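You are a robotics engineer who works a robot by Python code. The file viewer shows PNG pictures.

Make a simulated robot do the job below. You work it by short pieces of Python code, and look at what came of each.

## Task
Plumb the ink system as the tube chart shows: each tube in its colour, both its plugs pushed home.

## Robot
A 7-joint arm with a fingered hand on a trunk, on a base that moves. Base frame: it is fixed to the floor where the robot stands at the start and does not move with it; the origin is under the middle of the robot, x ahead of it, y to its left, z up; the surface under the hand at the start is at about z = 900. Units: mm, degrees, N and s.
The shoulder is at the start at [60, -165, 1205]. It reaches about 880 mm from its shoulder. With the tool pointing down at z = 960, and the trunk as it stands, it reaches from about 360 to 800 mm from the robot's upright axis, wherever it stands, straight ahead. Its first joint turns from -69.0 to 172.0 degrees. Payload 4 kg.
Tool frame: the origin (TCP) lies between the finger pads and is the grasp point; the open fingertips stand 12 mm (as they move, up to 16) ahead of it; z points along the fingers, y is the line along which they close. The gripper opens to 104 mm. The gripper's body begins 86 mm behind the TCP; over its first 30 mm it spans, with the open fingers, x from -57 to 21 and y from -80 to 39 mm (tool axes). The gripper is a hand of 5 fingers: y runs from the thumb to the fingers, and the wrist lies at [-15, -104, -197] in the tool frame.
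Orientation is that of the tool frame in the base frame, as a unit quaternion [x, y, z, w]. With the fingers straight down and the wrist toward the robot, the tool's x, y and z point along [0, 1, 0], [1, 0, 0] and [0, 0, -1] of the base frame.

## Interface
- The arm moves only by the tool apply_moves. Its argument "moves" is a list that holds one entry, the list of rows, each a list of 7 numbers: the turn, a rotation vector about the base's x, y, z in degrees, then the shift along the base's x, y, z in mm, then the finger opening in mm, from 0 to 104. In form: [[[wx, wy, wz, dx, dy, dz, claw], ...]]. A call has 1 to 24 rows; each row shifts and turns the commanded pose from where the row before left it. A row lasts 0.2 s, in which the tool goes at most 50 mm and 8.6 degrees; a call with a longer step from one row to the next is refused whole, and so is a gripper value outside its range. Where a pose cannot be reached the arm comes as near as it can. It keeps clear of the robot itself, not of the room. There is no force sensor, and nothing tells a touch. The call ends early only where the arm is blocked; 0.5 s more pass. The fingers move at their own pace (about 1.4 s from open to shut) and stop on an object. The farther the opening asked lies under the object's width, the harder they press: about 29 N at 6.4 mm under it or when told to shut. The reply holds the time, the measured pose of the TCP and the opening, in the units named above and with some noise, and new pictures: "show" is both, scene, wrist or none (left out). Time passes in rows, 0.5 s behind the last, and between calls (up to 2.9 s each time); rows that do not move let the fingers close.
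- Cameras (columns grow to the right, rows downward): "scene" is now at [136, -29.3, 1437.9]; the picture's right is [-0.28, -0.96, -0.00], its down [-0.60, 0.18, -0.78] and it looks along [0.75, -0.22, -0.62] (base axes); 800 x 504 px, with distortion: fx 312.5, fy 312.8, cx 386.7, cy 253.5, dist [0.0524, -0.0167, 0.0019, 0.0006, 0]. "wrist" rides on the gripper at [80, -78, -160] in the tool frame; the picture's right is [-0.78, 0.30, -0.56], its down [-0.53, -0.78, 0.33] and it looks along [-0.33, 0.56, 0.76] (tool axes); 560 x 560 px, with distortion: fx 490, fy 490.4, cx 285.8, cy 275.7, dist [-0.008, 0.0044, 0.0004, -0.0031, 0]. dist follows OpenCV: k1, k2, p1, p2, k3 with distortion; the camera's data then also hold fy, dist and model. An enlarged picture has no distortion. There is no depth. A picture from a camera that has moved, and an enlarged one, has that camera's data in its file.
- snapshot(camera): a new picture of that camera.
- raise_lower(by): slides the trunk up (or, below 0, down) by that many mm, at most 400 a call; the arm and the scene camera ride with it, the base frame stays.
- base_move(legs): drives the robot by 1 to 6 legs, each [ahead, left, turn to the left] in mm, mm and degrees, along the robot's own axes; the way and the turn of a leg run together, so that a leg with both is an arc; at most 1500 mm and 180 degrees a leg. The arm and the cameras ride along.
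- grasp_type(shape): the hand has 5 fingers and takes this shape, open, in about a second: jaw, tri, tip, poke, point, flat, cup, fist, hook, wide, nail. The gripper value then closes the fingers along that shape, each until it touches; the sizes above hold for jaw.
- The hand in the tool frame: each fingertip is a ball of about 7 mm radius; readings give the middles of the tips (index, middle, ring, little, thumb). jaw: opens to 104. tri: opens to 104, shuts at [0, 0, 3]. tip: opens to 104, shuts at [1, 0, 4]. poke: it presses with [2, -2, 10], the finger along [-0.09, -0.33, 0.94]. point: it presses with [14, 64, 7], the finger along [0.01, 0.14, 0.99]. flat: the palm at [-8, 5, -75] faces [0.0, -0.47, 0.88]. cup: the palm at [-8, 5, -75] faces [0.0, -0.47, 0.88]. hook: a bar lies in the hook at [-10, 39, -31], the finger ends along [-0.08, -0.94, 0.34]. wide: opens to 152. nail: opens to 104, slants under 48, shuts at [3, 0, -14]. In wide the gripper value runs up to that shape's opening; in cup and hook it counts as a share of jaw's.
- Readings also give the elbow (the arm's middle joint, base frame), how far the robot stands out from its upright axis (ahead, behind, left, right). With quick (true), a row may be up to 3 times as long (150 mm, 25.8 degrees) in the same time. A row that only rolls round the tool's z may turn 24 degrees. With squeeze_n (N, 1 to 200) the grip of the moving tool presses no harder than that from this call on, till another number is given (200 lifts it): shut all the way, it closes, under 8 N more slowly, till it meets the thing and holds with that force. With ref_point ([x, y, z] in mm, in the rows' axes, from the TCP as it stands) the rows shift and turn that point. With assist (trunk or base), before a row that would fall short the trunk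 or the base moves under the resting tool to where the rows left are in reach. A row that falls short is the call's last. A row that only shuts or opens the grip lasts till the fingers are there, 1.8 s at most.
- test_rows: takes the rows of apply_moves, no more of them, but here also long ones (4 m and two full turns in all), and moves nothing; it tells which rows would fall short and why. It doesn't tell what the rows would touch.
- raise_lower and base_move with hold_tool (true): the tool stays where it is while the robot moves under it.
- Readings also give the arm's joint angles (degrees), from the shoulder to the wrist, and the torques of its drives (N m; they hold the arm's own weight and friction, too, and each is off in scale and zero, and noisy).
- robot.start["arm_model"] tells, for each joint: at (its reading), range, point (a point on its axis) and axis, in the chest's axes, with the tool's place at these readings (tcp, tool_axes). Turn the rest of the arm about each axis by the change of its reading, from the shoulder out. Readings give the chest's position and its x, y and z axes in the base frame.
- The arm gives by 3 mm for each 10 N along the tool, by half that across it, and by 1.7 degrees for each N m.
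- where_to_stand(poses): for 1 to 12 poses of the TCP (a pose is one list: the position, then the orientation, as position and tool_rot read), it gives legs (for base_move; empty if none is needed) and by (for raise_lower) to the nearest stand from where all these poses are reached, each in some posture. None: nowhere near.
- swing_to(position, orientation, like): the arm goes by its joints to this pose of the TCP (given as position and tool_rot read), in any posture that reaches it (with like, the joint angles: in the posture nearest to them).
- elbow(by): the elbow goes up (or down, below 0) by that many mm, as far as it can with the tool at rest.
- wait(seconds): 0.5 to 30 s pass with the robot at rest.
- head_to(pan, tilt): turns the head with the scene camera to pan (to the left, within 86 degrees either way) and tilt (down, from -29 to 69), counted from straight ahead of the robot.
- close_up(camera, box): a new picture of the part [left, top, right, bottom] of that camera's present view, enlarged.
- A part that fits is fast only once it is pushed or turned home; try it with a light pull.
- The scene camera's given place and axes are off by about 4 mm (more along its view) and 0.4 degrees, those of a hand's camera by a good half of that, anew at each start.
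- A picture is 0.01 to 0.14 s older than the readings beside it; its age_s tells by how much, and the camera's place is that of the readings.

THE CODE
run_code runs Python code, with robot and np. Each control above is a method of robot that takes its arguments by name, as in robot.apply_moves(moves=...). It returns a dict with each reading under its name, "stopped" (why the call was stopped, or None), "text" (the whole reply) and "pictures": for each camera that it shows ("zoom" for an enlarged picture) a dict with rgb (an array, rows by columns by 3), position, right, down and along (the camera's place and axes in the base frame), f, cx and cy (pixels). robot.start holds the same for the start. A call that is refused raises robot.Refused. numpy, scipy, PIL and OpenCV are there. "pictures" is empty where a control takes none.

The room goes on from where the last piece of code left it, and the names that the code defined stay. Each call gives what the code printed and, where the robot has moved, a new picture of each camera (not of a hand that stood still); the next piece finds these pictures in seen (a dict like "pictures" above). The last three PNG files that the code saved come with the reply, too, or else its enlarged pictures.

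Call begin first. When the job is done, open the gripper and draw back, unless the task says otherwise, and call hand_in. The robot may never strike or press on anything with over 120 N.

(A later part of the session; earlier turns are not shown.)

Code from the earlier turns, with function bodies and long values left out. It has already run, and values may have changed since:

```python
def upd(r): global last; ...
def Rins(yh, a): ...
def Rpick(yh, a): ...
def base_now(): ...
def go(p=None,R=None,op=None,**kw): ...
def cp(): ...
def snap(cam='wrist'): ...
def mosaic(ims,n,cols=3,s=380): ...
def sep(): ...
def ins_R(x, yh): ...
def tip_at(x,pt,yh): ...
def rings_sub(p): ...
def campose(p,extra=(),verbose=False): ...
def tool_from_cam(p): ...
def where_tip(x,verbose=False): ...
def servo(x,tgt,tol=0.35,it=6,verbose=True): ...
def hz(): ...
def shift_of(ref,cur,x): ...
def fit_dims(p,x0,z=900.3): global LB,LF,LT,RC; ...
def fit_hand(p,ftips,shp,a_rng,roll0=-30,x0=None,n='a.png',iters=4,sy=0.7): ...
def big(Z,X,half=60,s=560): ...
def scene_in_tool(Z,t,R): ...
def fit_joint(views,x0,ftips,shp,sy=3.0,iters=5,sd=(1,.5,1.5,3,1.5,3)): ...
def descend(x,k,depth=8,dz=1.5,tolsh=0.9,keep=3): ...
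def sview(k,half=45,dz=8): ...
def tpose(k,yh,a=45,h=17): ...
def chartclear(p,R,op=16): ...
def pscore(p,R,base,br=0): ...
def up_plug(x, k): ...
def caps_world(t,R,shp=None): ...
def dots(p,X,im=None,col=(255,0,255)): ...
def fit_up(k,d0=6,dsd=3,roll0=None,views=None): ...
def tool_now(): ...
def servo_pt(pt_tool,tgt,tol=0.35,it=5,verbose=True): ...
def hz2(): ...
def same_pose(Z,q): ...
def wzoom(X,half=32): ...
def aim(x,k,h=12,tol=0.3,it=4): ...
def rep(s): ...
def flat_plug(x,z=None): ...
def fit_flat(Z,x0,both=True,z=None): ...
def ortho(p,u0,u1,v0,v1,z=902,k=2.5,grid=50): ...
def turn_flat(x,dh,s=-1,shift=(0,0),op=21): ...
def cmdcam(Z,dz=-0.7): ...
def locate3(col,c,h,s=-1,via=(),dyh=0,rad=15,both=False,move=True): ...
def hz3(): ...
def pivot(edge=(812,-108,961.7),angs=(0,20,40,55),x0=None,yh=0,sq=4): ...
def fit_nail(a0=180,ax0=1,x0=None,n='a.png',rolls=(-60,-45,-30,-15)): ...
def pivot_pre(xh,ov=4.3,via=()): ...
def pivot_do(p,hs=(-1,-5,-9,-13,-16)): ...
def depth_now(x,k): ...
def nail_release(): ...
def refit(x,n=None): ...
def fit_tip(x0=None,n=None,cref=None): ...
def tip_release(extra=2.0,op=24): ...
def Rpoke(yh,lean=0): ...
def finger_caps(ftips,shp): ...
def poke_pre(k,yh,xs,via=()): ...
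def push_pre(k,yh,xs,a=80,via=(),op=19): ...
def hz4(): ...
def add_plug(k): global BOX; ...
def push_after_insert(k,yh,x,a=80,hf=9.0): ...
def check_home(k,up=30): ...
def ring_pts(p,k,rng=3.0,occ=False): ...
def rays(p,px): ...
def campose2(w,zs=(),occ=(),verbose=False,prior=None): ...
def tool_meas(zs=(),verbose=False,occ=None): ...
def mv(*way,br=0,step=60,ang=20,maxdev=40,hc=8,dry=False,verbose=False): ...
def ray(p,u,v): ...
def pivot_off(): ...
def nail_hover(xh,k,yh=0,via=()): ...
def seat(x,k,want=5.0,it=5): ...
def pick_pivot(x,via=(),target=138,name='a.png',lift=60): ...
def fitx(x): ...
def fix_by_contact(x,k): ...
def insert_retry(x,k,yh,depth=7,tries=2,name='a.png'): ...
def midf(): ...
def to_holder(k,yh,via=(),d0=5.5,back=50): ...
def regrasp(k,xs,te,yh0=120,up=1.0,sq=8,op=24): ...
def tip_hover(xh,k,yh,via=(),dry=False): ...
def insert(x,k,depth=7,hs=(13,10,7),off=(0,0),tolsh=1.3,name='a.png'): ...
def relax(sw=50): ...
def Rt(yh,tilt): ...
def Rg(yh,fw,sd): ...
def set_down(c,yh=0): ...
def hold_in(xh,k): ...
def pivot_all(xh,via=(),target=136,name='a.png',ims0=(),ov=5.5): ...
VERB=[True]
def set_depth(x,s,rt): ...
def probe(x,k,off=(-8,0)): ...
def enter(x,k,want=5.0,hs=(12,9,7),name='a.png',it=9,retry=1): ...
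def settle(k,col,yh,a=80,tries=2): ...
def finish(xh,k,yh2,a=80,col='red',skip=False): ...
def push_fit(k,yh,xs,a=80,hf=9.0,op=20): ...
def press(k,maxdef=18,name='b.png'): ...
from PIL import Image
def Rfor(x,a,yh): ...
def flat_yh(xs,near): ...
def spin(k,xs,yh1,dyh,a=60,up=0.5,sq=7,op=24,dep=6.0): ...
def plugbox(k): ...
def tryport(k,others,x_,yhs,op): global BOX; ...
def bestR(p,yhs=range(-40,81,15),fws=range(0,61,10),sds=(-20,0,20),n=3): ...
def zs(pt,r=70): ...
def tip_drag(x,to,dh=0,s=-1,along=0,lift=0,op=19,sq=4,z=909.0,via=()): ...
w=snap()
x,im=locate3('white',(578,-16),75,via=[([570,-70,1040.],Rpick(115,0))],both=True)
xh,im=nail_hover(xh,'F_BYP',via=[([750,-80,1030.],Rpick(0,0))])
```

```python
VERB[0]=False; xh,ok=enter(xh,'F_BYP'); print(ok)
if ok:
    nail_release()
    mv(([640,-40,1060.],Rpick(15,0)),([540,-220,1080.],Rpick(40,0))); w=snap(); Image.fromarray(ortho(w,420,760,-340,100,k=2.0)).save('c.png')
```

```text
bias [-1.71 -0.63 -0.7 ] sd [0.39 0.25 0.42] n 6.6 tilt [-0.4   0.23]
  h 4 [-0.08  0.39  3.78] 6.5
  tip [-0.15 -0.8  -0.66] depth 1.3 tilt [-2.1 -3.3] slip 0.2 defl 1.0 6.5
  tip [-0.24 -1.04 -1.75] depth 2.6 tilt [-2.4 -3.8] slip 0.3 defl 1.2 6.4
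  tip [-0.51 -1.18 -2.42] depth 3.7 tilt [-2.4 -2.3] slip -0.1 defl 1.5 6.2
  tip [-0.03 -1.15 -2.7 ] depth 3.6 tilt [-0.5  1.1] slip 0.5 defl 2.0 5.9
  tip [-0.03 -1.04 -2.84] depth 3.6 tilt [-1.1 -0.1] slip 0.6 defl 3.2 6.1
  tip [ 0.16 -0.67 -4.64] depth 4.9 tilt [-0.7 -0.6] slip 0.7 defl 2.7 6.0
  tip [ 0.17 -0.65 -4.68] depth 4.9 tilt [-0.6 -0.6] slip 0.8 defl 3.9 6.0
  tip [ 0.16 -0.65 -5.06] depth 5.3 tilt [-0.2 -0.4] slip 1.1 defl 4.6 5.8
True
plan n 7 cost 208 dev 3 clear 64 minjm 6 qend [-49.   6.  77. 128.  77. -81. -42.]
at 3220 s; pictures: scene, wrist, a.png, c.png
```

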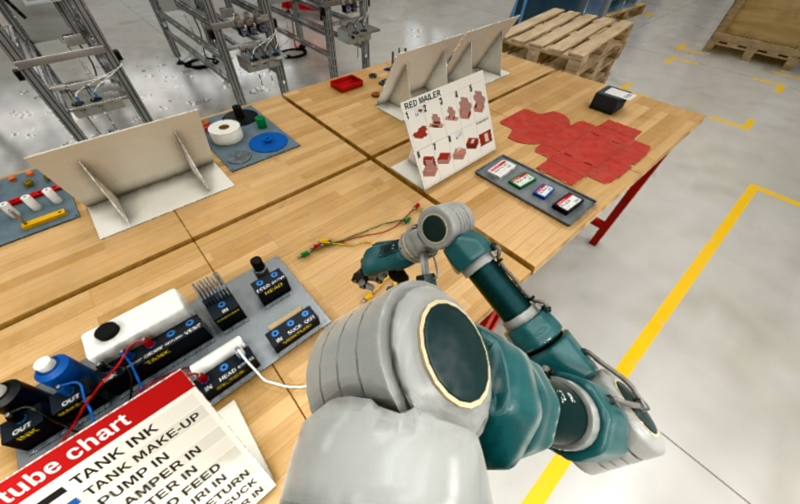

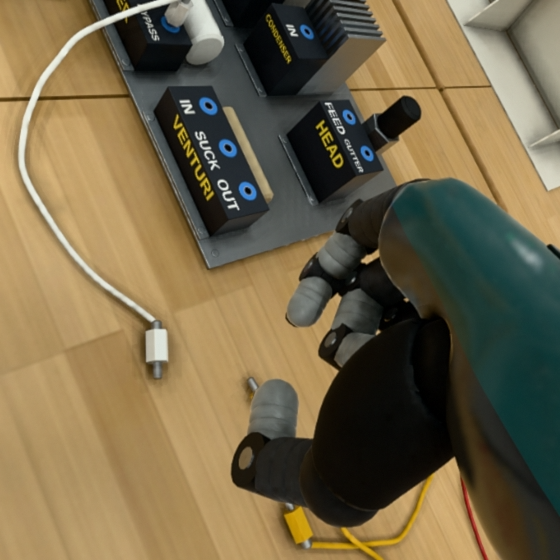

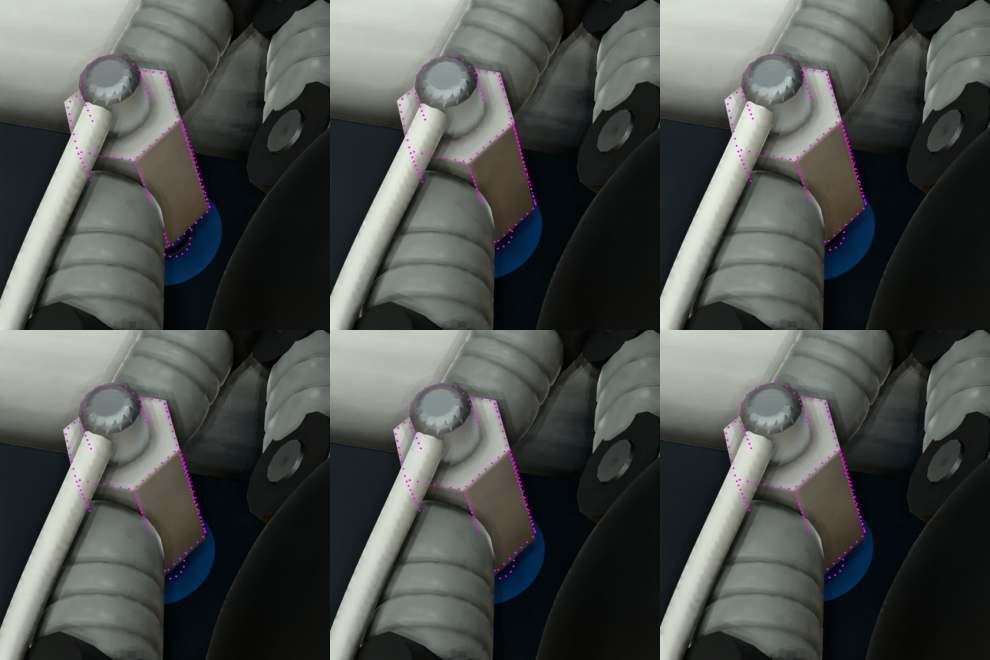

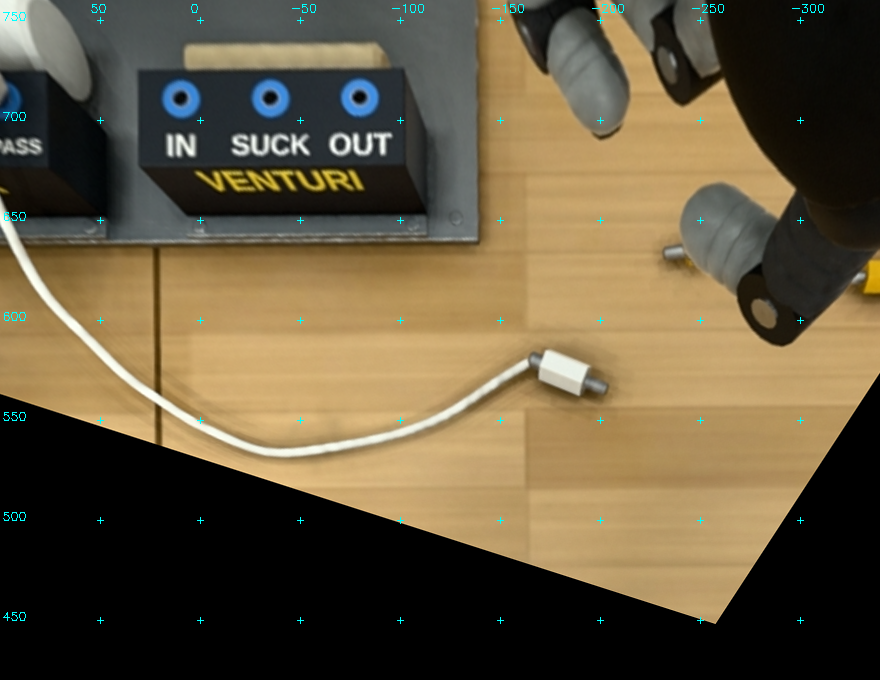

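```python
VERB[0]=True; print(pscore([573,-183,892],Rpick(-23,0),base_now()))
x,im=locate3('white',(572,-183),-113,both=True); print(x)
xh=pick_pivot(x,via=[([620,-170,1020.],Rpick(-5,0)),([740,-150,1030.],Rpick(0,0))],target=137); print(xh,sep())
assert xh[3]<152
xh,im=nail_hover(xh,'V_OUT',via=[([760,-130,1030.],Rpick(0,0))]); Image.fromarray(im).save('b.png')
```

```text
18.88479807144229
plan n 4 cost 128 dev 2 clear 87 minjm 11 qend [-50.   5.  44. 131.  10. -64.  44.]
flat [ 574.94 -183.23 -111.84] [88, 67]
flat [ 574.86 -181.82 -111.82] [89]
flat [ 574.75 -182.06 -111.81] [91]
[ 574.85 -182.37 -111.82]
nail F 1.5 sep 26.2 -> 25.3 [[3.1, 11.9, -15.0], [3.8, -13.4, -16.2]]
nail fit [  1.72   0.1  -11.66 182.02  -1.88 -46.49] [(66, 182), (66, 182), (62, 180), (60, 180), (57, 180), (56, 176)] lat -2.7 ax 1.0 sep 25.3
plan n 7 cost 53 dev 1 clear 36 minjm 13 qend [-24.  45.  29.  98.  30. -61.  35.]
nail fit [  1.38  -0.03  -9.93 182.1   -2.26 -42.48] [(58, 182), (57, 181), (42, 175), (25, 184), (25, 185), (24, 186)] lat -4.4 ax 1.3 sep 25.0
 bias [-1.6   2.33 -0.81] 3 L 17.7 D 12.2 h0 4.5
nail fit [  0.52   0.08 -10.48 151.3   -0.04 -39.34] [(48, 151), (47, 151), (46, 152), (46, 152), (41, 149), (30, 155)] lat -2.3 ax 3.8 sep 26.1
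nail fit [  0.36   0.19 -10.52 146.1    0.57 -40.57] [(51, 146), (50, 146), (44, 146), (34, 140), (30, 144), (25, 145)] lat -1.8 ax 4.1 sep 26.1
nail fit [  0.29   0.28 -11.74 139.68   2.02 -35.48] [(46, 140), (44, 139), (28, 136), (27, 140), (15, 131), (14, 123)] lat -0.3 ax 3.6 sep 26.1
nail fit [  0.18   0.36 -11.8  138.29   1.88 -34.67] [(43, 138), (42, 139), (40, 139), (37, 136), (27, 134), (26, 137)] lat -0.1 ax 3.6 sep 26.1
nail fit [  0.12   0.27 -11.27 141.12   1.7  -36.79] [(45, 141), (45, 141), (44, 141), (21, 144), (20, 137), (17, 135)] lat -0.7 ax 4.0 sep 26.1
nail fit [  0.66  -0.03 -11.84 145.88  -2.   -38.73] [(54, 146), (53, 146), (51, 146), (51, 146), (38, 144), (34, 142)] lat -0.8 ax 3.2 sep 22.0
[  0.66  -0.03 -11.84 145.88  -2.   -38.73] 22.0
 score 30 clear 10.0
plan n 6 cost 41 dev 4 clear 44 minjm 32 qend [-27.  10.  56.  97.  88. -58.  -8.]
nail fit [  0.6    0.12 -11.58 146.04  -2.15 -38.48] [(48, 146), (47, 146), (46, 146), (40, 145)] lat -1.0 ax 3.3 sep 22.0
at 3265 s; pictures: scene, wrist, a.png, b.png
```

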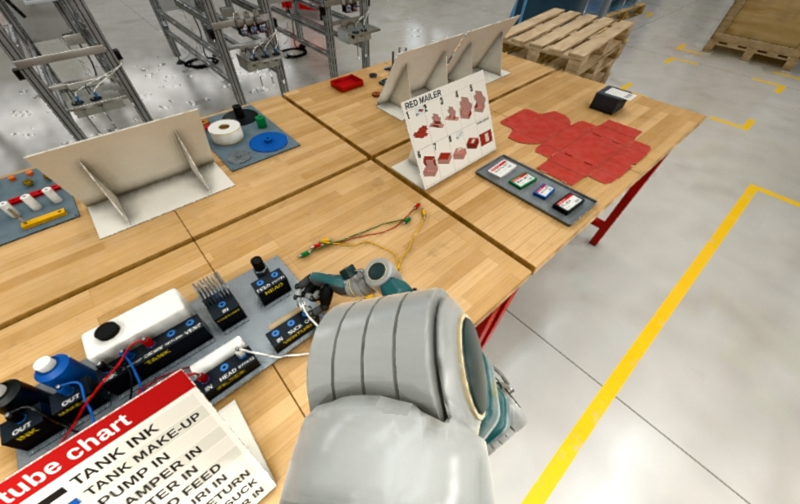

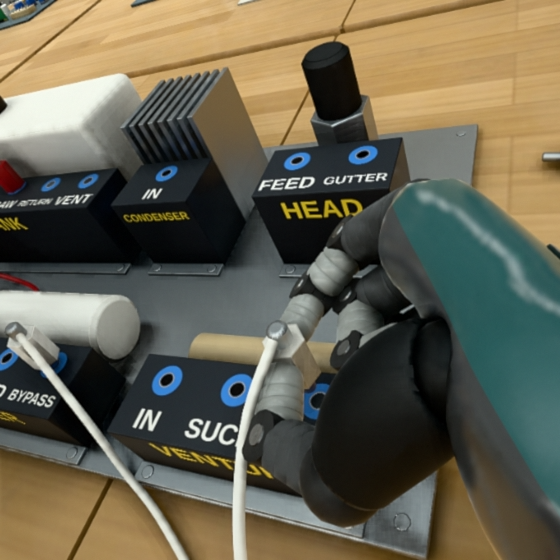

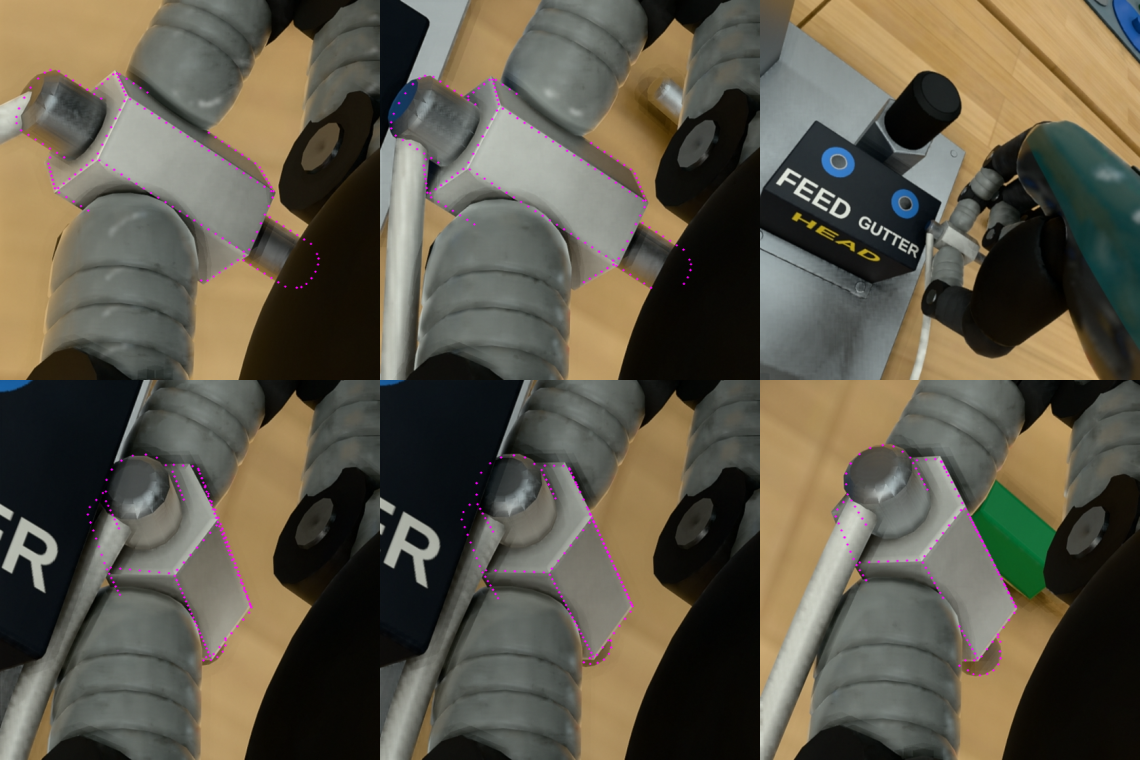

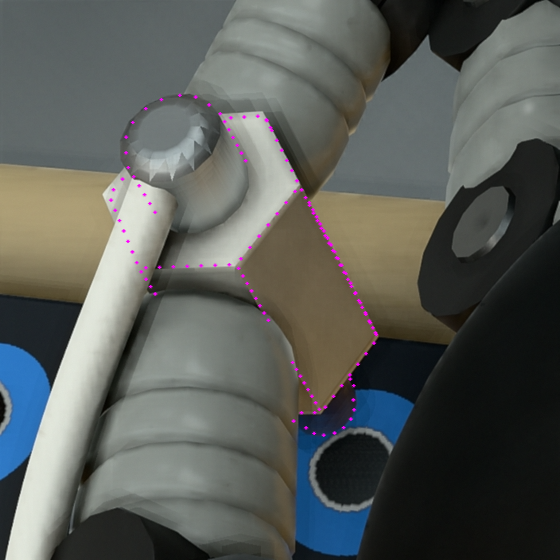

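```python
VERB[0]=False; xh,ok=enter(xh,'V_OUT'); print(ok)
if ok:
    nail_release()
    xs,te,im=to_holder('V_OUT',120,via=[([670,-170,1050.],Rpick(30,0)),([640,-150,1060.],Rins(100,65))]); Image.fromarray(im).save('b.png'); print(xs,te,flat_yh(xs,125))
```

```text
bias [-1.24 -0.96 -1.64] sd [0.2  0.41 0.13] n 7.6 tilt [-0.31  0.12]
  h 4 [-0.12 -0.43  3.42] 7.2
  tip [-0.24  1.15  0.63] depth -1.3 tilt [-0.6  1.3] slip 0.8 defl 1.7 7.4
  rim
 bias [-0.78 -1.03 -1.31] sd [0.44 0.44 0.39] n 7.9 tilt [-0.42 -0.21]
  h 4 [-0.12  0.12  3.65] 7.4
  tip [-0.8  -0.95 -1.3 ] depth 2.5 tilt [-1.  -3.5] slip 0.0 defl 0.5 7.6
  tip [-0.28 -0.87 -2.13] depth 2.9 tilt [-0.3 -1.1] slip 0.2 defl 1.0 7.7
  tip [-0.01 -0.62 -3.09] depth 3.5 tilt [ 0.5 -0.1] slip 0.8 defl 0.8 7.8
  tip [ 0.55 -0.08 -4.26] depth 4.1 tilt [1.5 2.4] slip 1.1 defl 0.7 7.9
  tip [ 0.57 -0.53 -4.13] depth 4.2 tilt [ 2.8 -0.3] slip 2.1 defl 1.2 7.7
  tip [ 0.8  -0.16 -4.55] depth 4.3 tilt [2.8 0.7] slip 2.3 defl 2.0 7.9
  tip [ 1.46  0.19 -4.86] depth 3.8 tilt [1.9 1.7] slip 2.9 defl 2.5 7.7
  tip [ 1.73  0.5  -4.69] depth 3.3 tilt [1.9 1.9] slip 5.2 defl 1.7 7.8
False
at 3277 s; pictures: scene, wrist, a.png
```

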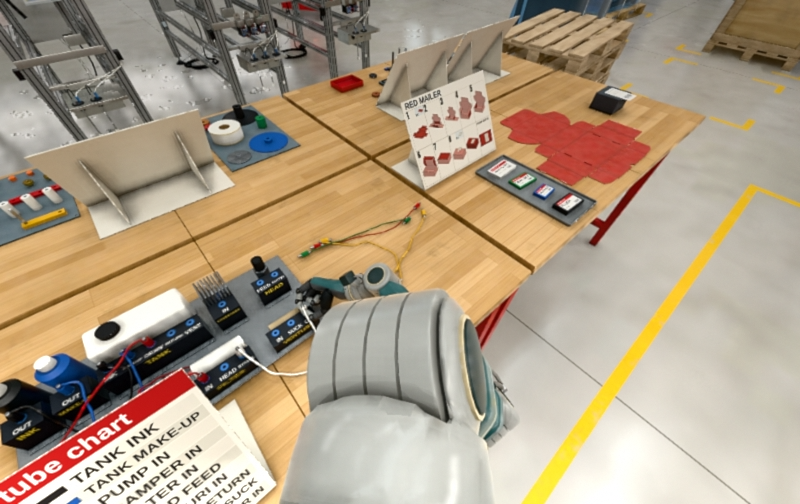

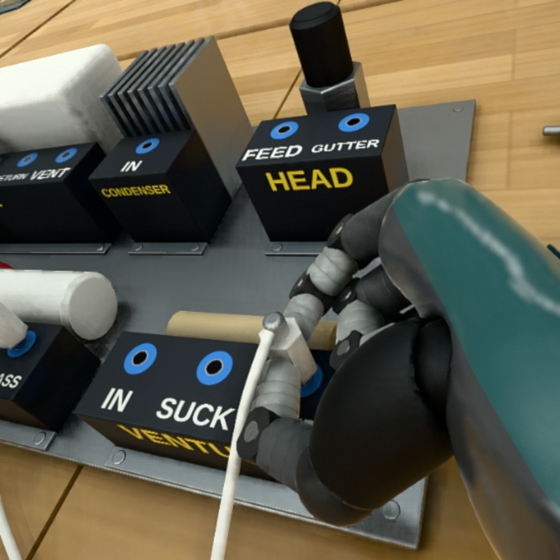

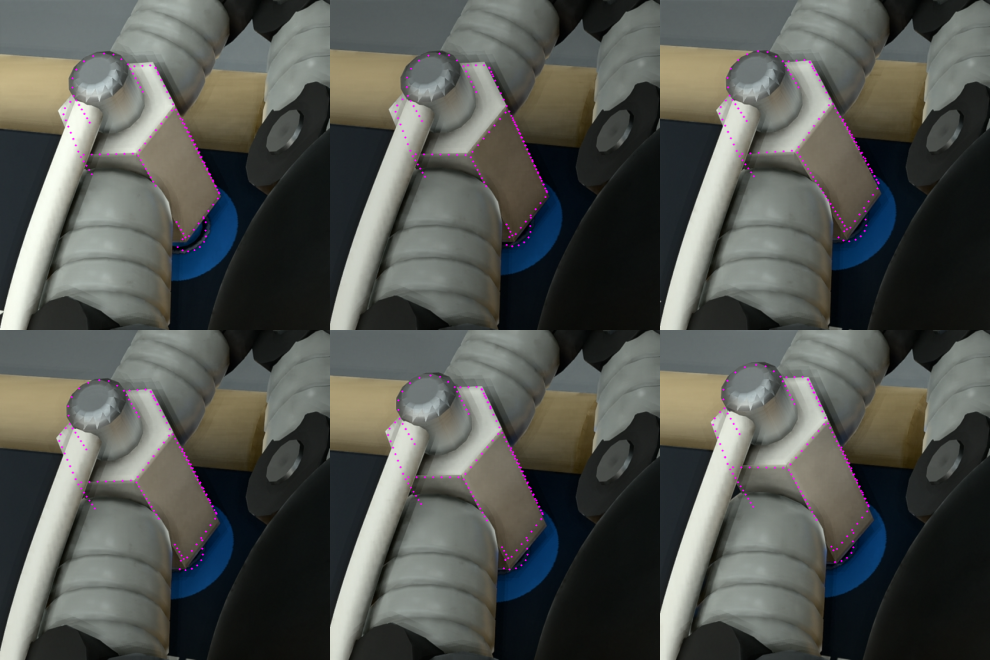

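```python
nail_release()
xs,te,im=to_holder('V_OUT',120,via=[([670,-170,1050.],Rpick(30,0)),([640,-150,1060.],Rins(100,65))]); Image.fromarray(im).save('b.png'); print(xs,te,flat_yh(xs,125))
```

```text
plan n 10 cost 46 dev 1 clear 62 minjm 25 qend [ -35.   26.   56.  109.   89.  -90. -117.]
standing V_OUT [ 0.26 -0.06  5.21 -0.8   2.07 23.69] [45, 44, 41, 33] rings 3.2 tool err [-0.27 -0.41 -2.36]
[ 0.26 -0.06  5.21 -0.8   2.07 23.69] [-0.27 -0.41 -2.36] 126.30837839853666
at 3297 s; pictures: scene, wrist, b.png
```

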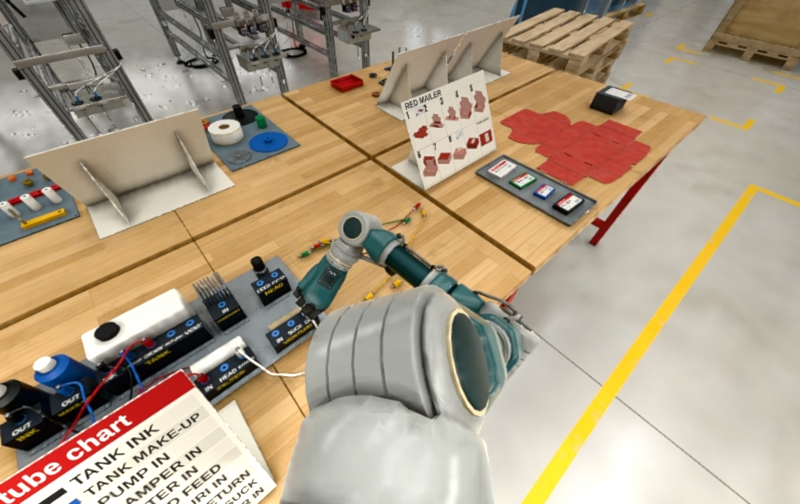

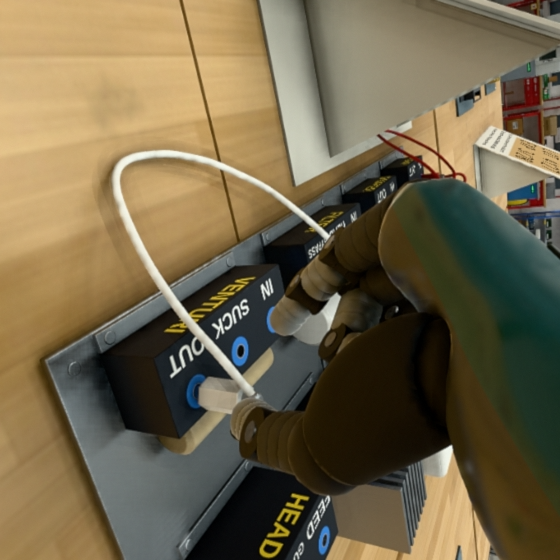

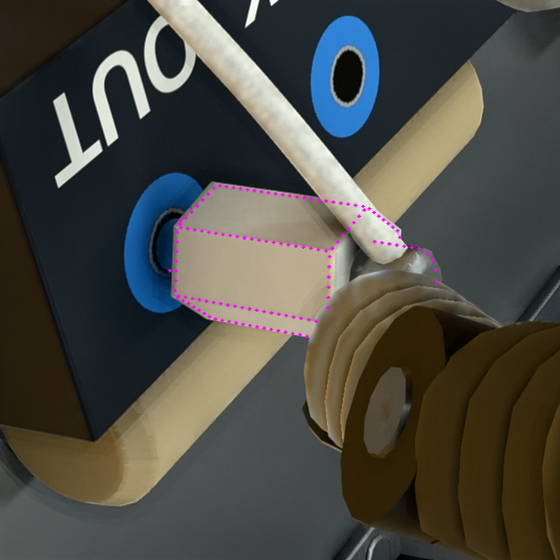

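```python
VERB[0]=True; xh,ims=regrasp('V_OUT',xs,te,yh0=126,sq=7); print(xh,sep())
xh,im=tip_hover(xh,'C_IN',90,via=[(690,-80,1030,118),(770,20,1050,95)]); mosaic([ims[-1],im],'a.png'); print(xh,sep())
```

```text
standing V_OUT [ 0.24  0.11  5.73 -2.52  0.18 22.95] [59, 57, 57, 56] rings 1.0 tool err [-1.11 -0.56 -0.27]
 off [ 1.16 -0.57  0.  ]
 yh 126 b [ 0.11 -1.01 -1.35] 4 sep 25.4 24.5 10.7
tip fit [ 1.68  0.53  5.1  58.07 -0.57 30.95] [(54, 58), (54, 58), (50, 59), (50, 60), (49, 60)] ax 2.0 sep 24.5
 out [ 0.09 -0.07 14.08] [-1.47 -1.57] 3.5
[ 1.68  0.53  5.1  58.07 -0.57 30.95] 24.5
 score 30 clear 7.3
plan n 5 cost 26 dev 1 clear 44 minjm 29 qend [  1.  27.  30.  99.  51. -72. -80.]
tip fit [ 1.54  0.34  4.78 58.72 -2.88 29.07] [(65, 59), (65, 60), (58, 61)] ax 1.7 sep 24.2
[ 1.54  0.34  4.78 58.72 -2.88 29.07] 24.1
at 3320 s; pictures: scene, wrist, a.png
```

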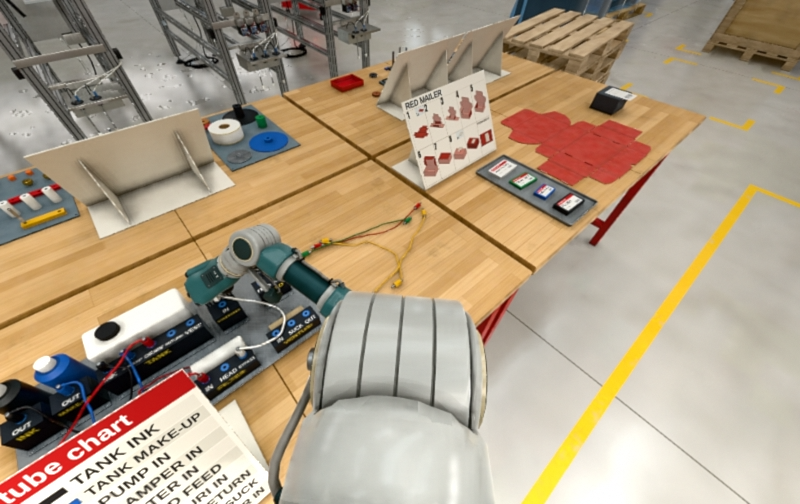

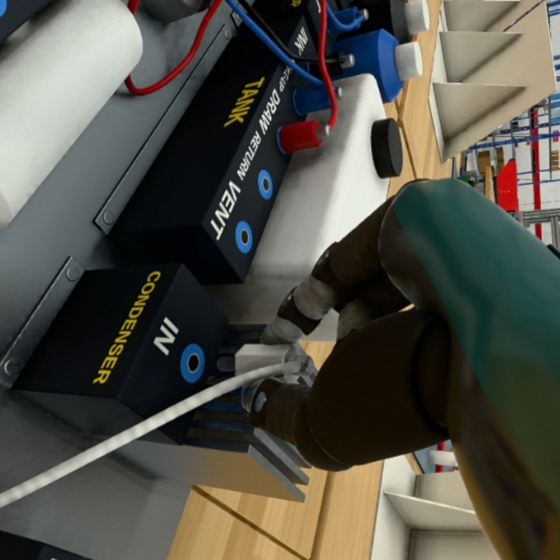

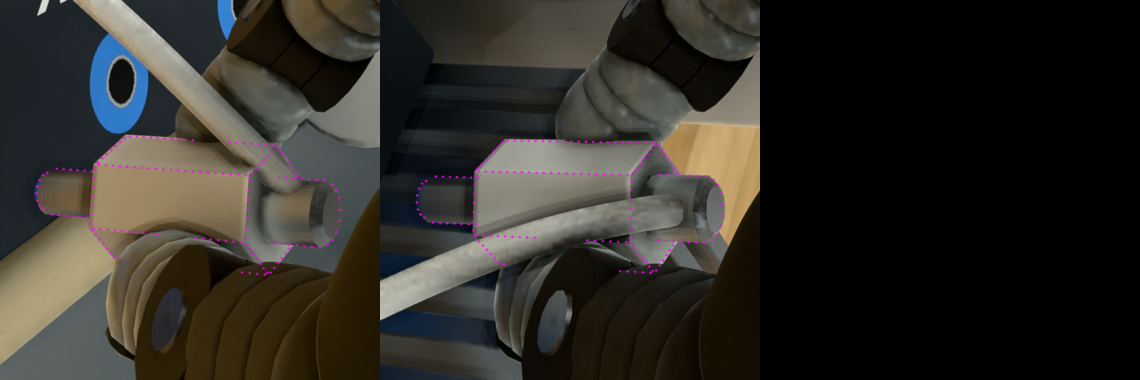

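```python
VERB[0]=False; xh,ok=enter(xh,'C_IN',want=4.5); print(ok,sep())
if ok: print(finish(xh,'C_IN',92,80,'white',skip=True))
```

```text
bias [-0.27 -0.45 -1.32] sd [0.29 0.25 0.23] n 3.8 tilt [-0.3  -0.02]
  h 4 [-0.2  -0.38  3.64] 3.6
  tip [-0.86 -0.45 -0.15] depth 0.6 tilt [-0.2 -0.4] slip 0.7 defl 1.1 3.7
  tip [-0.98 -0.42 -0.68] depth 1.2 tilt [-0.2 -0.2] slip 1.0 defl 1.6 3.6
  tip [-1.31 -0.63 -1.45] depth 2.1 tilt [ 1.5 -1.6] slip 1.4 defl 1.8 3.4
  tip [-1.67 -0.85 -3.42] depth 4.3 tilt [-0.  -0.8] slip 1.1 defl 1.5 3.8
  tip [-1.39 -0.65 -3.91] depth 4.6 tilt [-0.7 -1.9] slip 1.5 defl 2.1 3.8
True 23.799999999999997
standing C_IN [ 0.1   0.18  5.84 -0.22 -1.62 -3.91] [56, 54, 54, 54] rings 3.9 tool err [-1.45 -0.07 -1.48]
 bias [-1.08  0.46 -1.4 ] 3
standing C_IN [ 0.01  0.19  5.8  -0.13 -1.91 -3.95] [51, 50, 49, 48] rings 4.2 tool err [ 0.17  0.97 -0.94]
  ferrule x 1.3 y 0.3
standing C_IN [-0.08  0.3   5.88 -0.51 -1.75 -4.82] [53, 53, 53, 53] rings 4.2 tool err [ 0.96  0.11 -0.96]
  ferrule x 0.8 y 1.2
 press sep 16.3 0.8
   -3 [-0.5  0.2 15.2] 4.4 defl 1.7 F 2.5 16.3
   -5.5 [ 0.6 -0.3 14.5] 4.3 defl 3.5 F 3.0 16.3
   -8 [-0.  -0.2 13.5] 4.5 defl 5.0 F 6.0 16.7
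   -10 [ 0.3 -0.3 12.7] 4.4 defl 6.1 F 10.4 16.7
   -12 [ 0.2 -0.8  9.1] 3.9 defl 4.6 F 4.2 17.1
   -14 [0.6 0.3 8.6] 4.1 defl 6.1 F 9.0 16.9
   -16 [1.2 1.  8.1] 4.3 defl 7.5 F 11.1 15.8
   -18 [1.1 1.1 8. ] 4.2 defl 9.4 F 10.4 15.8
   -20 [1.2 1.3 7.5] 4.1 defl 11.0 F 15.5 15.8
home True
standing C_IN [ 0.06  0.14 11.51  1.18  0.56 -5.92] [53, 52, 51, 47] rings 3.8 tool err [-1.72 -0.91 -2.09]
DONE C_IN
True
at 3349 s; pictures: scene, wrist, a.png, b.png, c.png
```

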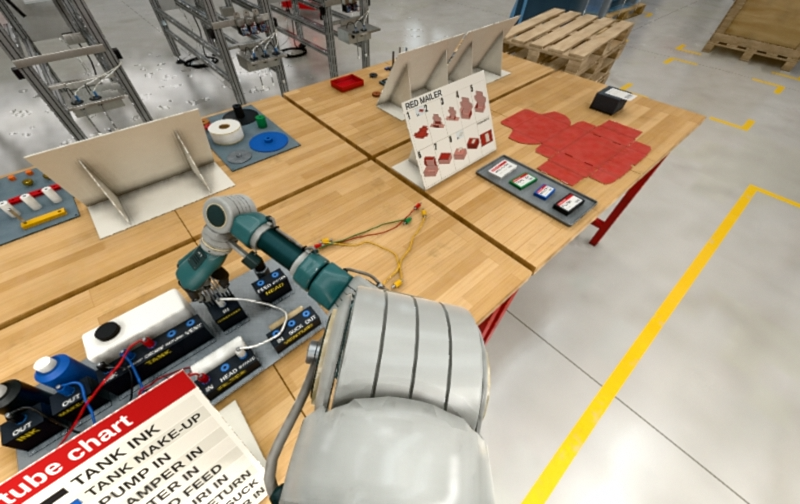

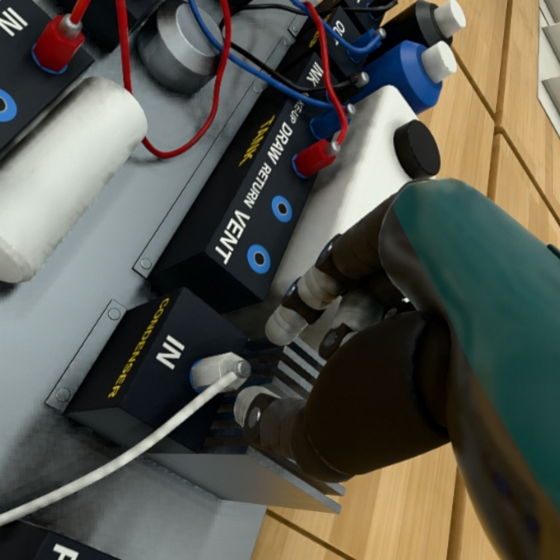

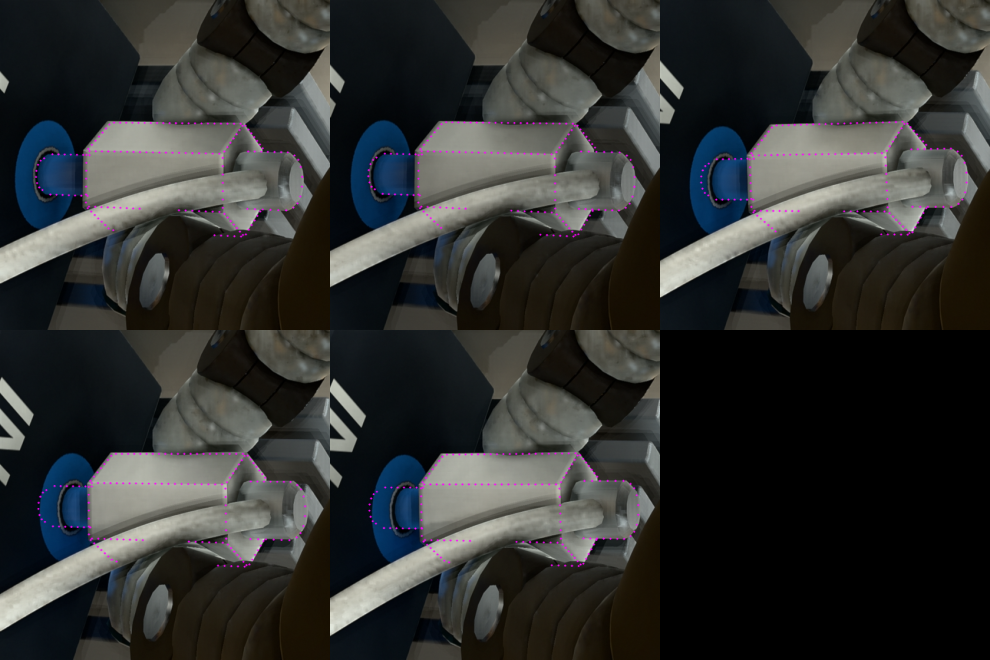

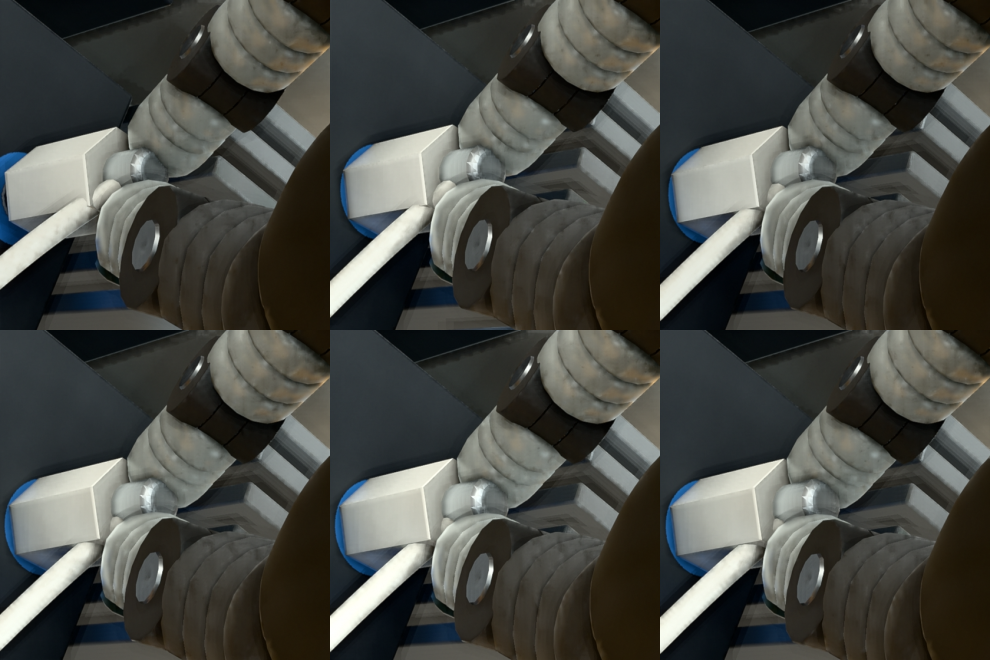

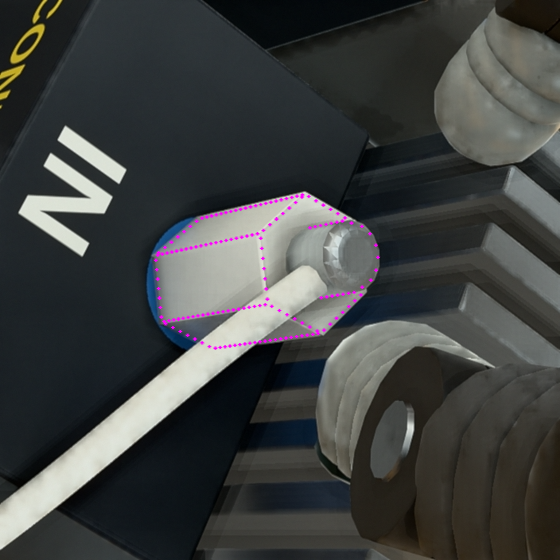

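```python
go(cp()+[0,0,50],step=10)
xs,te,im=to_holder('F_BYP',135,via=[([740,40,1090.],Rins(110,68)),([670,20,1070.],Rins(135,60))]); Image.fromarray(im).save('a.png'); print(xs,te,flat_yh(xs,140))
```

```text
plan n 5 cost 23 dev 1 clear 69 minjm 23 qend [ -21.   33.   33.  112.   83.  -88. -110.]
standing F_BYP [ 0.18 -0.46  5.77 -0.34 -0.12 29.17] [59, 59, 58, 57] rings 3.0 tool err [ 0.19 -1.9  -0.46]
[ 0.18 -0.46  5.77 -0.34 -0.12 29.17] [ 0.19 -1.9  -0.46] 120.82931813477094
at 3359 s; pictures: scene, wrist, a.png
```

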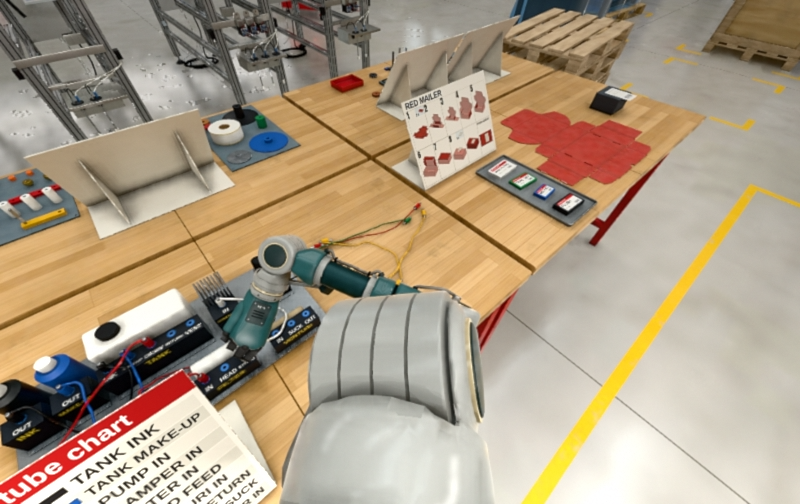

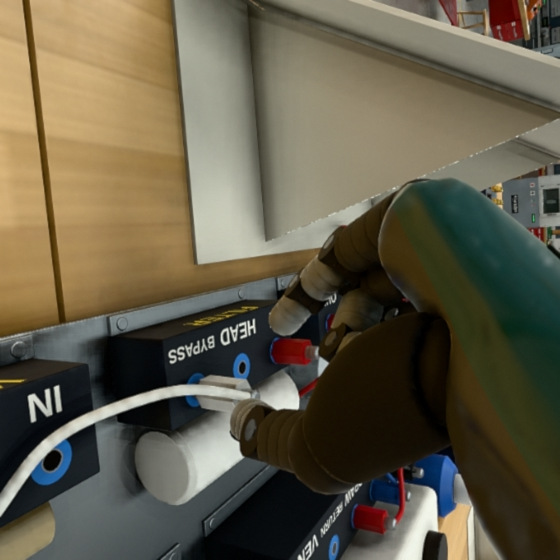

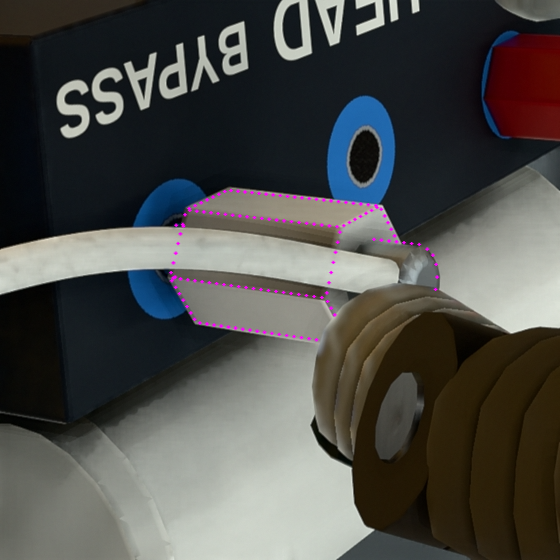

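```python
VERB[0]=True; xh,ims=regrasp('F_BYP',xs,te,yh0=121,sq=7); print(xh,sep())
xh,im=tip_hover(xh,'T_VENT',100,via=[(690,75,1030,116),(770,115,1050,102)]); mosaic([ims[-1],im],'a.png'); print(xh,sep())
```

```text
standing F_BYP [-0.01 -0.09  5.75 -1.57  0.44 30.45] [68, 68, 67, 67] rings 3.3 tool err [ 1.01 -1.69 -1.51]
 off [-1.45  0.85 -0.  ]
 yh 121 b [-0.54 -1.17 -0.6 ] 4 sep 24.7 23.1 6.4
tip fit [ 1.3   1.81  2.76 60.69 -4.05 28.42] [(59, 61), (59, 60), (58, 60), (56, 60), (47, 63)] ax -0.3 sep 23.1
 out [ 0.51 -0.62 17.06] [ 2.66 -3.45] 4.6
[ 1.3   1.81  2.76 60.69 -4.05 28.42] 23.1
 score 30 clear 6.3
plan n 4 cost 15 dev 1 clear 31 minjm 34 qend [  6.  35.  16.  91.  63. -66. -80.]
tip fit [ 1.14  1.72  2.93 60.25 -3.15 29.21] [(70, 60), (69, 60), (64, 58)] ax -0.2 sep 23.1
[ 1.14  1.72  2.93 60.25 -3.15 29.21] 23.1
at 3378 s; pictures: scene, wrist, a.png
```

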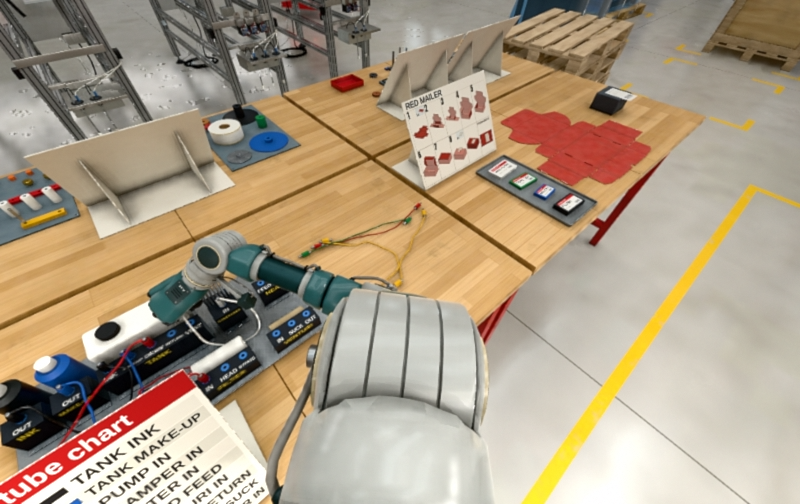

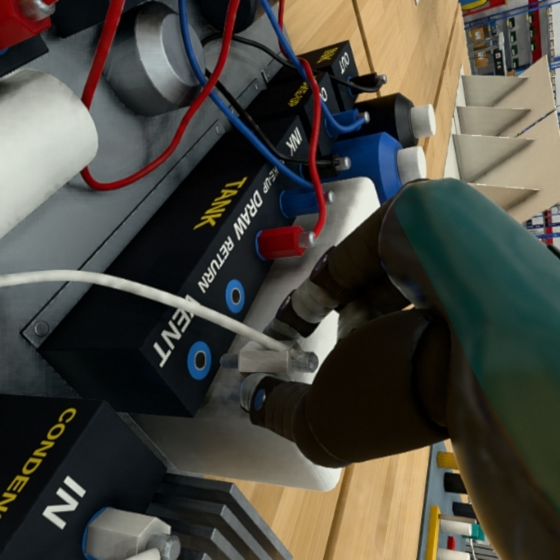

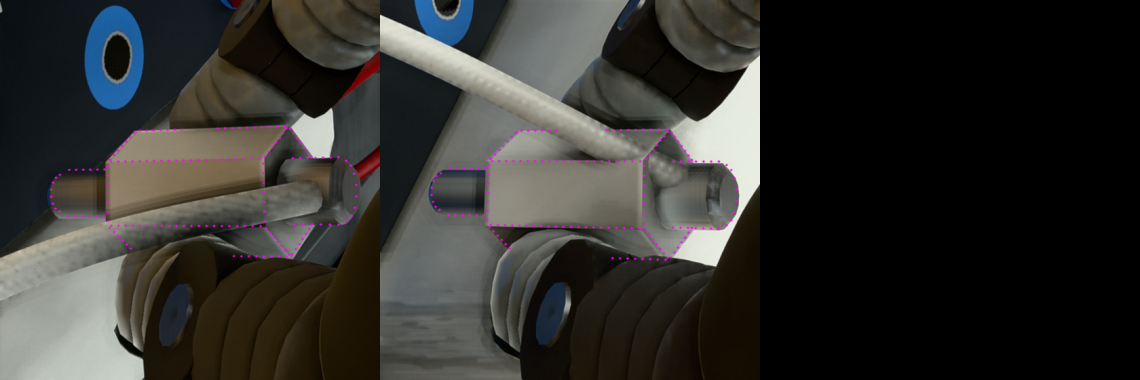

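```python
VERB[0]=False; xh,ok=enter(xh,'T_VENT',want=4.5); print(ok,sep())
if ok: print(finish(xh,'T_VENT',95,80,'white',skip=True))
```

```text
bias [-1.54 -1.12 -2.05] sd [0.37 0.36 0.16] n 3.4 tilt [-0.2   0.12]
  h 4 [0.35 0.29 3.8 ] 3.1
  tip [-0.68 -0.44 -1.81] depth 2.1 tilt [-6.9 -1. ] slip -0.6 defl 0.6 3.0
  tip [-0.05  0.22 -2.04] depth 2.0 tilt [-3.1  1.1] slip 0.4 defl 0.0 2.7
  tip [ 0.63  0.71 -2.03] depth 1.6 tilt [1.6 3.4] slip 0.7 defl 1.1 2.8
  tip [ 0.67  0.73 -2.85] depth 2.4 tilt [0.9 1.9] slip 0.8 defl 1.6 2.8
  tip [-0.13  0.09 -4.45] depth 4.4 tilt [-2.4 -1.4] slip 1.5 defl 0.7 2.7
  tip [ 0.36  0.18 -5.14] depth 4.9 tilt [-0.1 -0.7] slip 1.3 defl 1.5 2.8
True 19.3
standing T_VENT [-0.08  0.2   5.87  0.85 -0.71 50.74] [59, 59, 58, 56] rings 4.0 tool err [ 0.2  -0.96 -0.8 ]
 bias [-0.11 -1.22 -0.23] 3
standing T_VENT [-0.02  0.21  5.78  0.93 -1.31 50.8 ] [55, 55, 53, 53] rings 3.6 tool err [ 0.17 -0.7  -0.22]
  ferrule x 0.6 y 0.3
 press sep 16.9 0.9
   -3 [-0.4  1.  15.1] 3.6 defl 2.7 F 3.8 14.5
   -5.5 [-0.   1.3 13.9] 3.8 defl 4.0 F 7.1 14.5
   -8 [ 0.5  0.2 13.2] 3.4 defl 5.9 F 8.5 14.5
   -10 [1.5 0.9 9.9] 3.5 defl 4.5 F 5.4 14.5
   -12 [0.6 0.4 8.8] 3.4 defl 5.4 F 7.5 14.5
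   -14 [0.9 0.9 8.2] 3.1 defl 6.8 F 10.4 16.1
   -16 [1.1 1.1 8.1] 3.2 defl 8.7 F 12.9 16.1
   -18 [1.1 1.3 7.7] 3.2 defl 10.3 F 14.5 16.1
   -20 [1.4 1.4 7.5] 3.2 defl 12.1 F 17.7 15.9
home True
standing T_VENT [-0.22  0.07 11.04  0.16  0.21 50.78] [66, 66, 63, 59] rings 3.6 tool err [ 0.11 -0.71 -1.91]
DONE T_VENT
True
at 3412 s; pictures: scene, wrist, a.png, b.png, c.png
```

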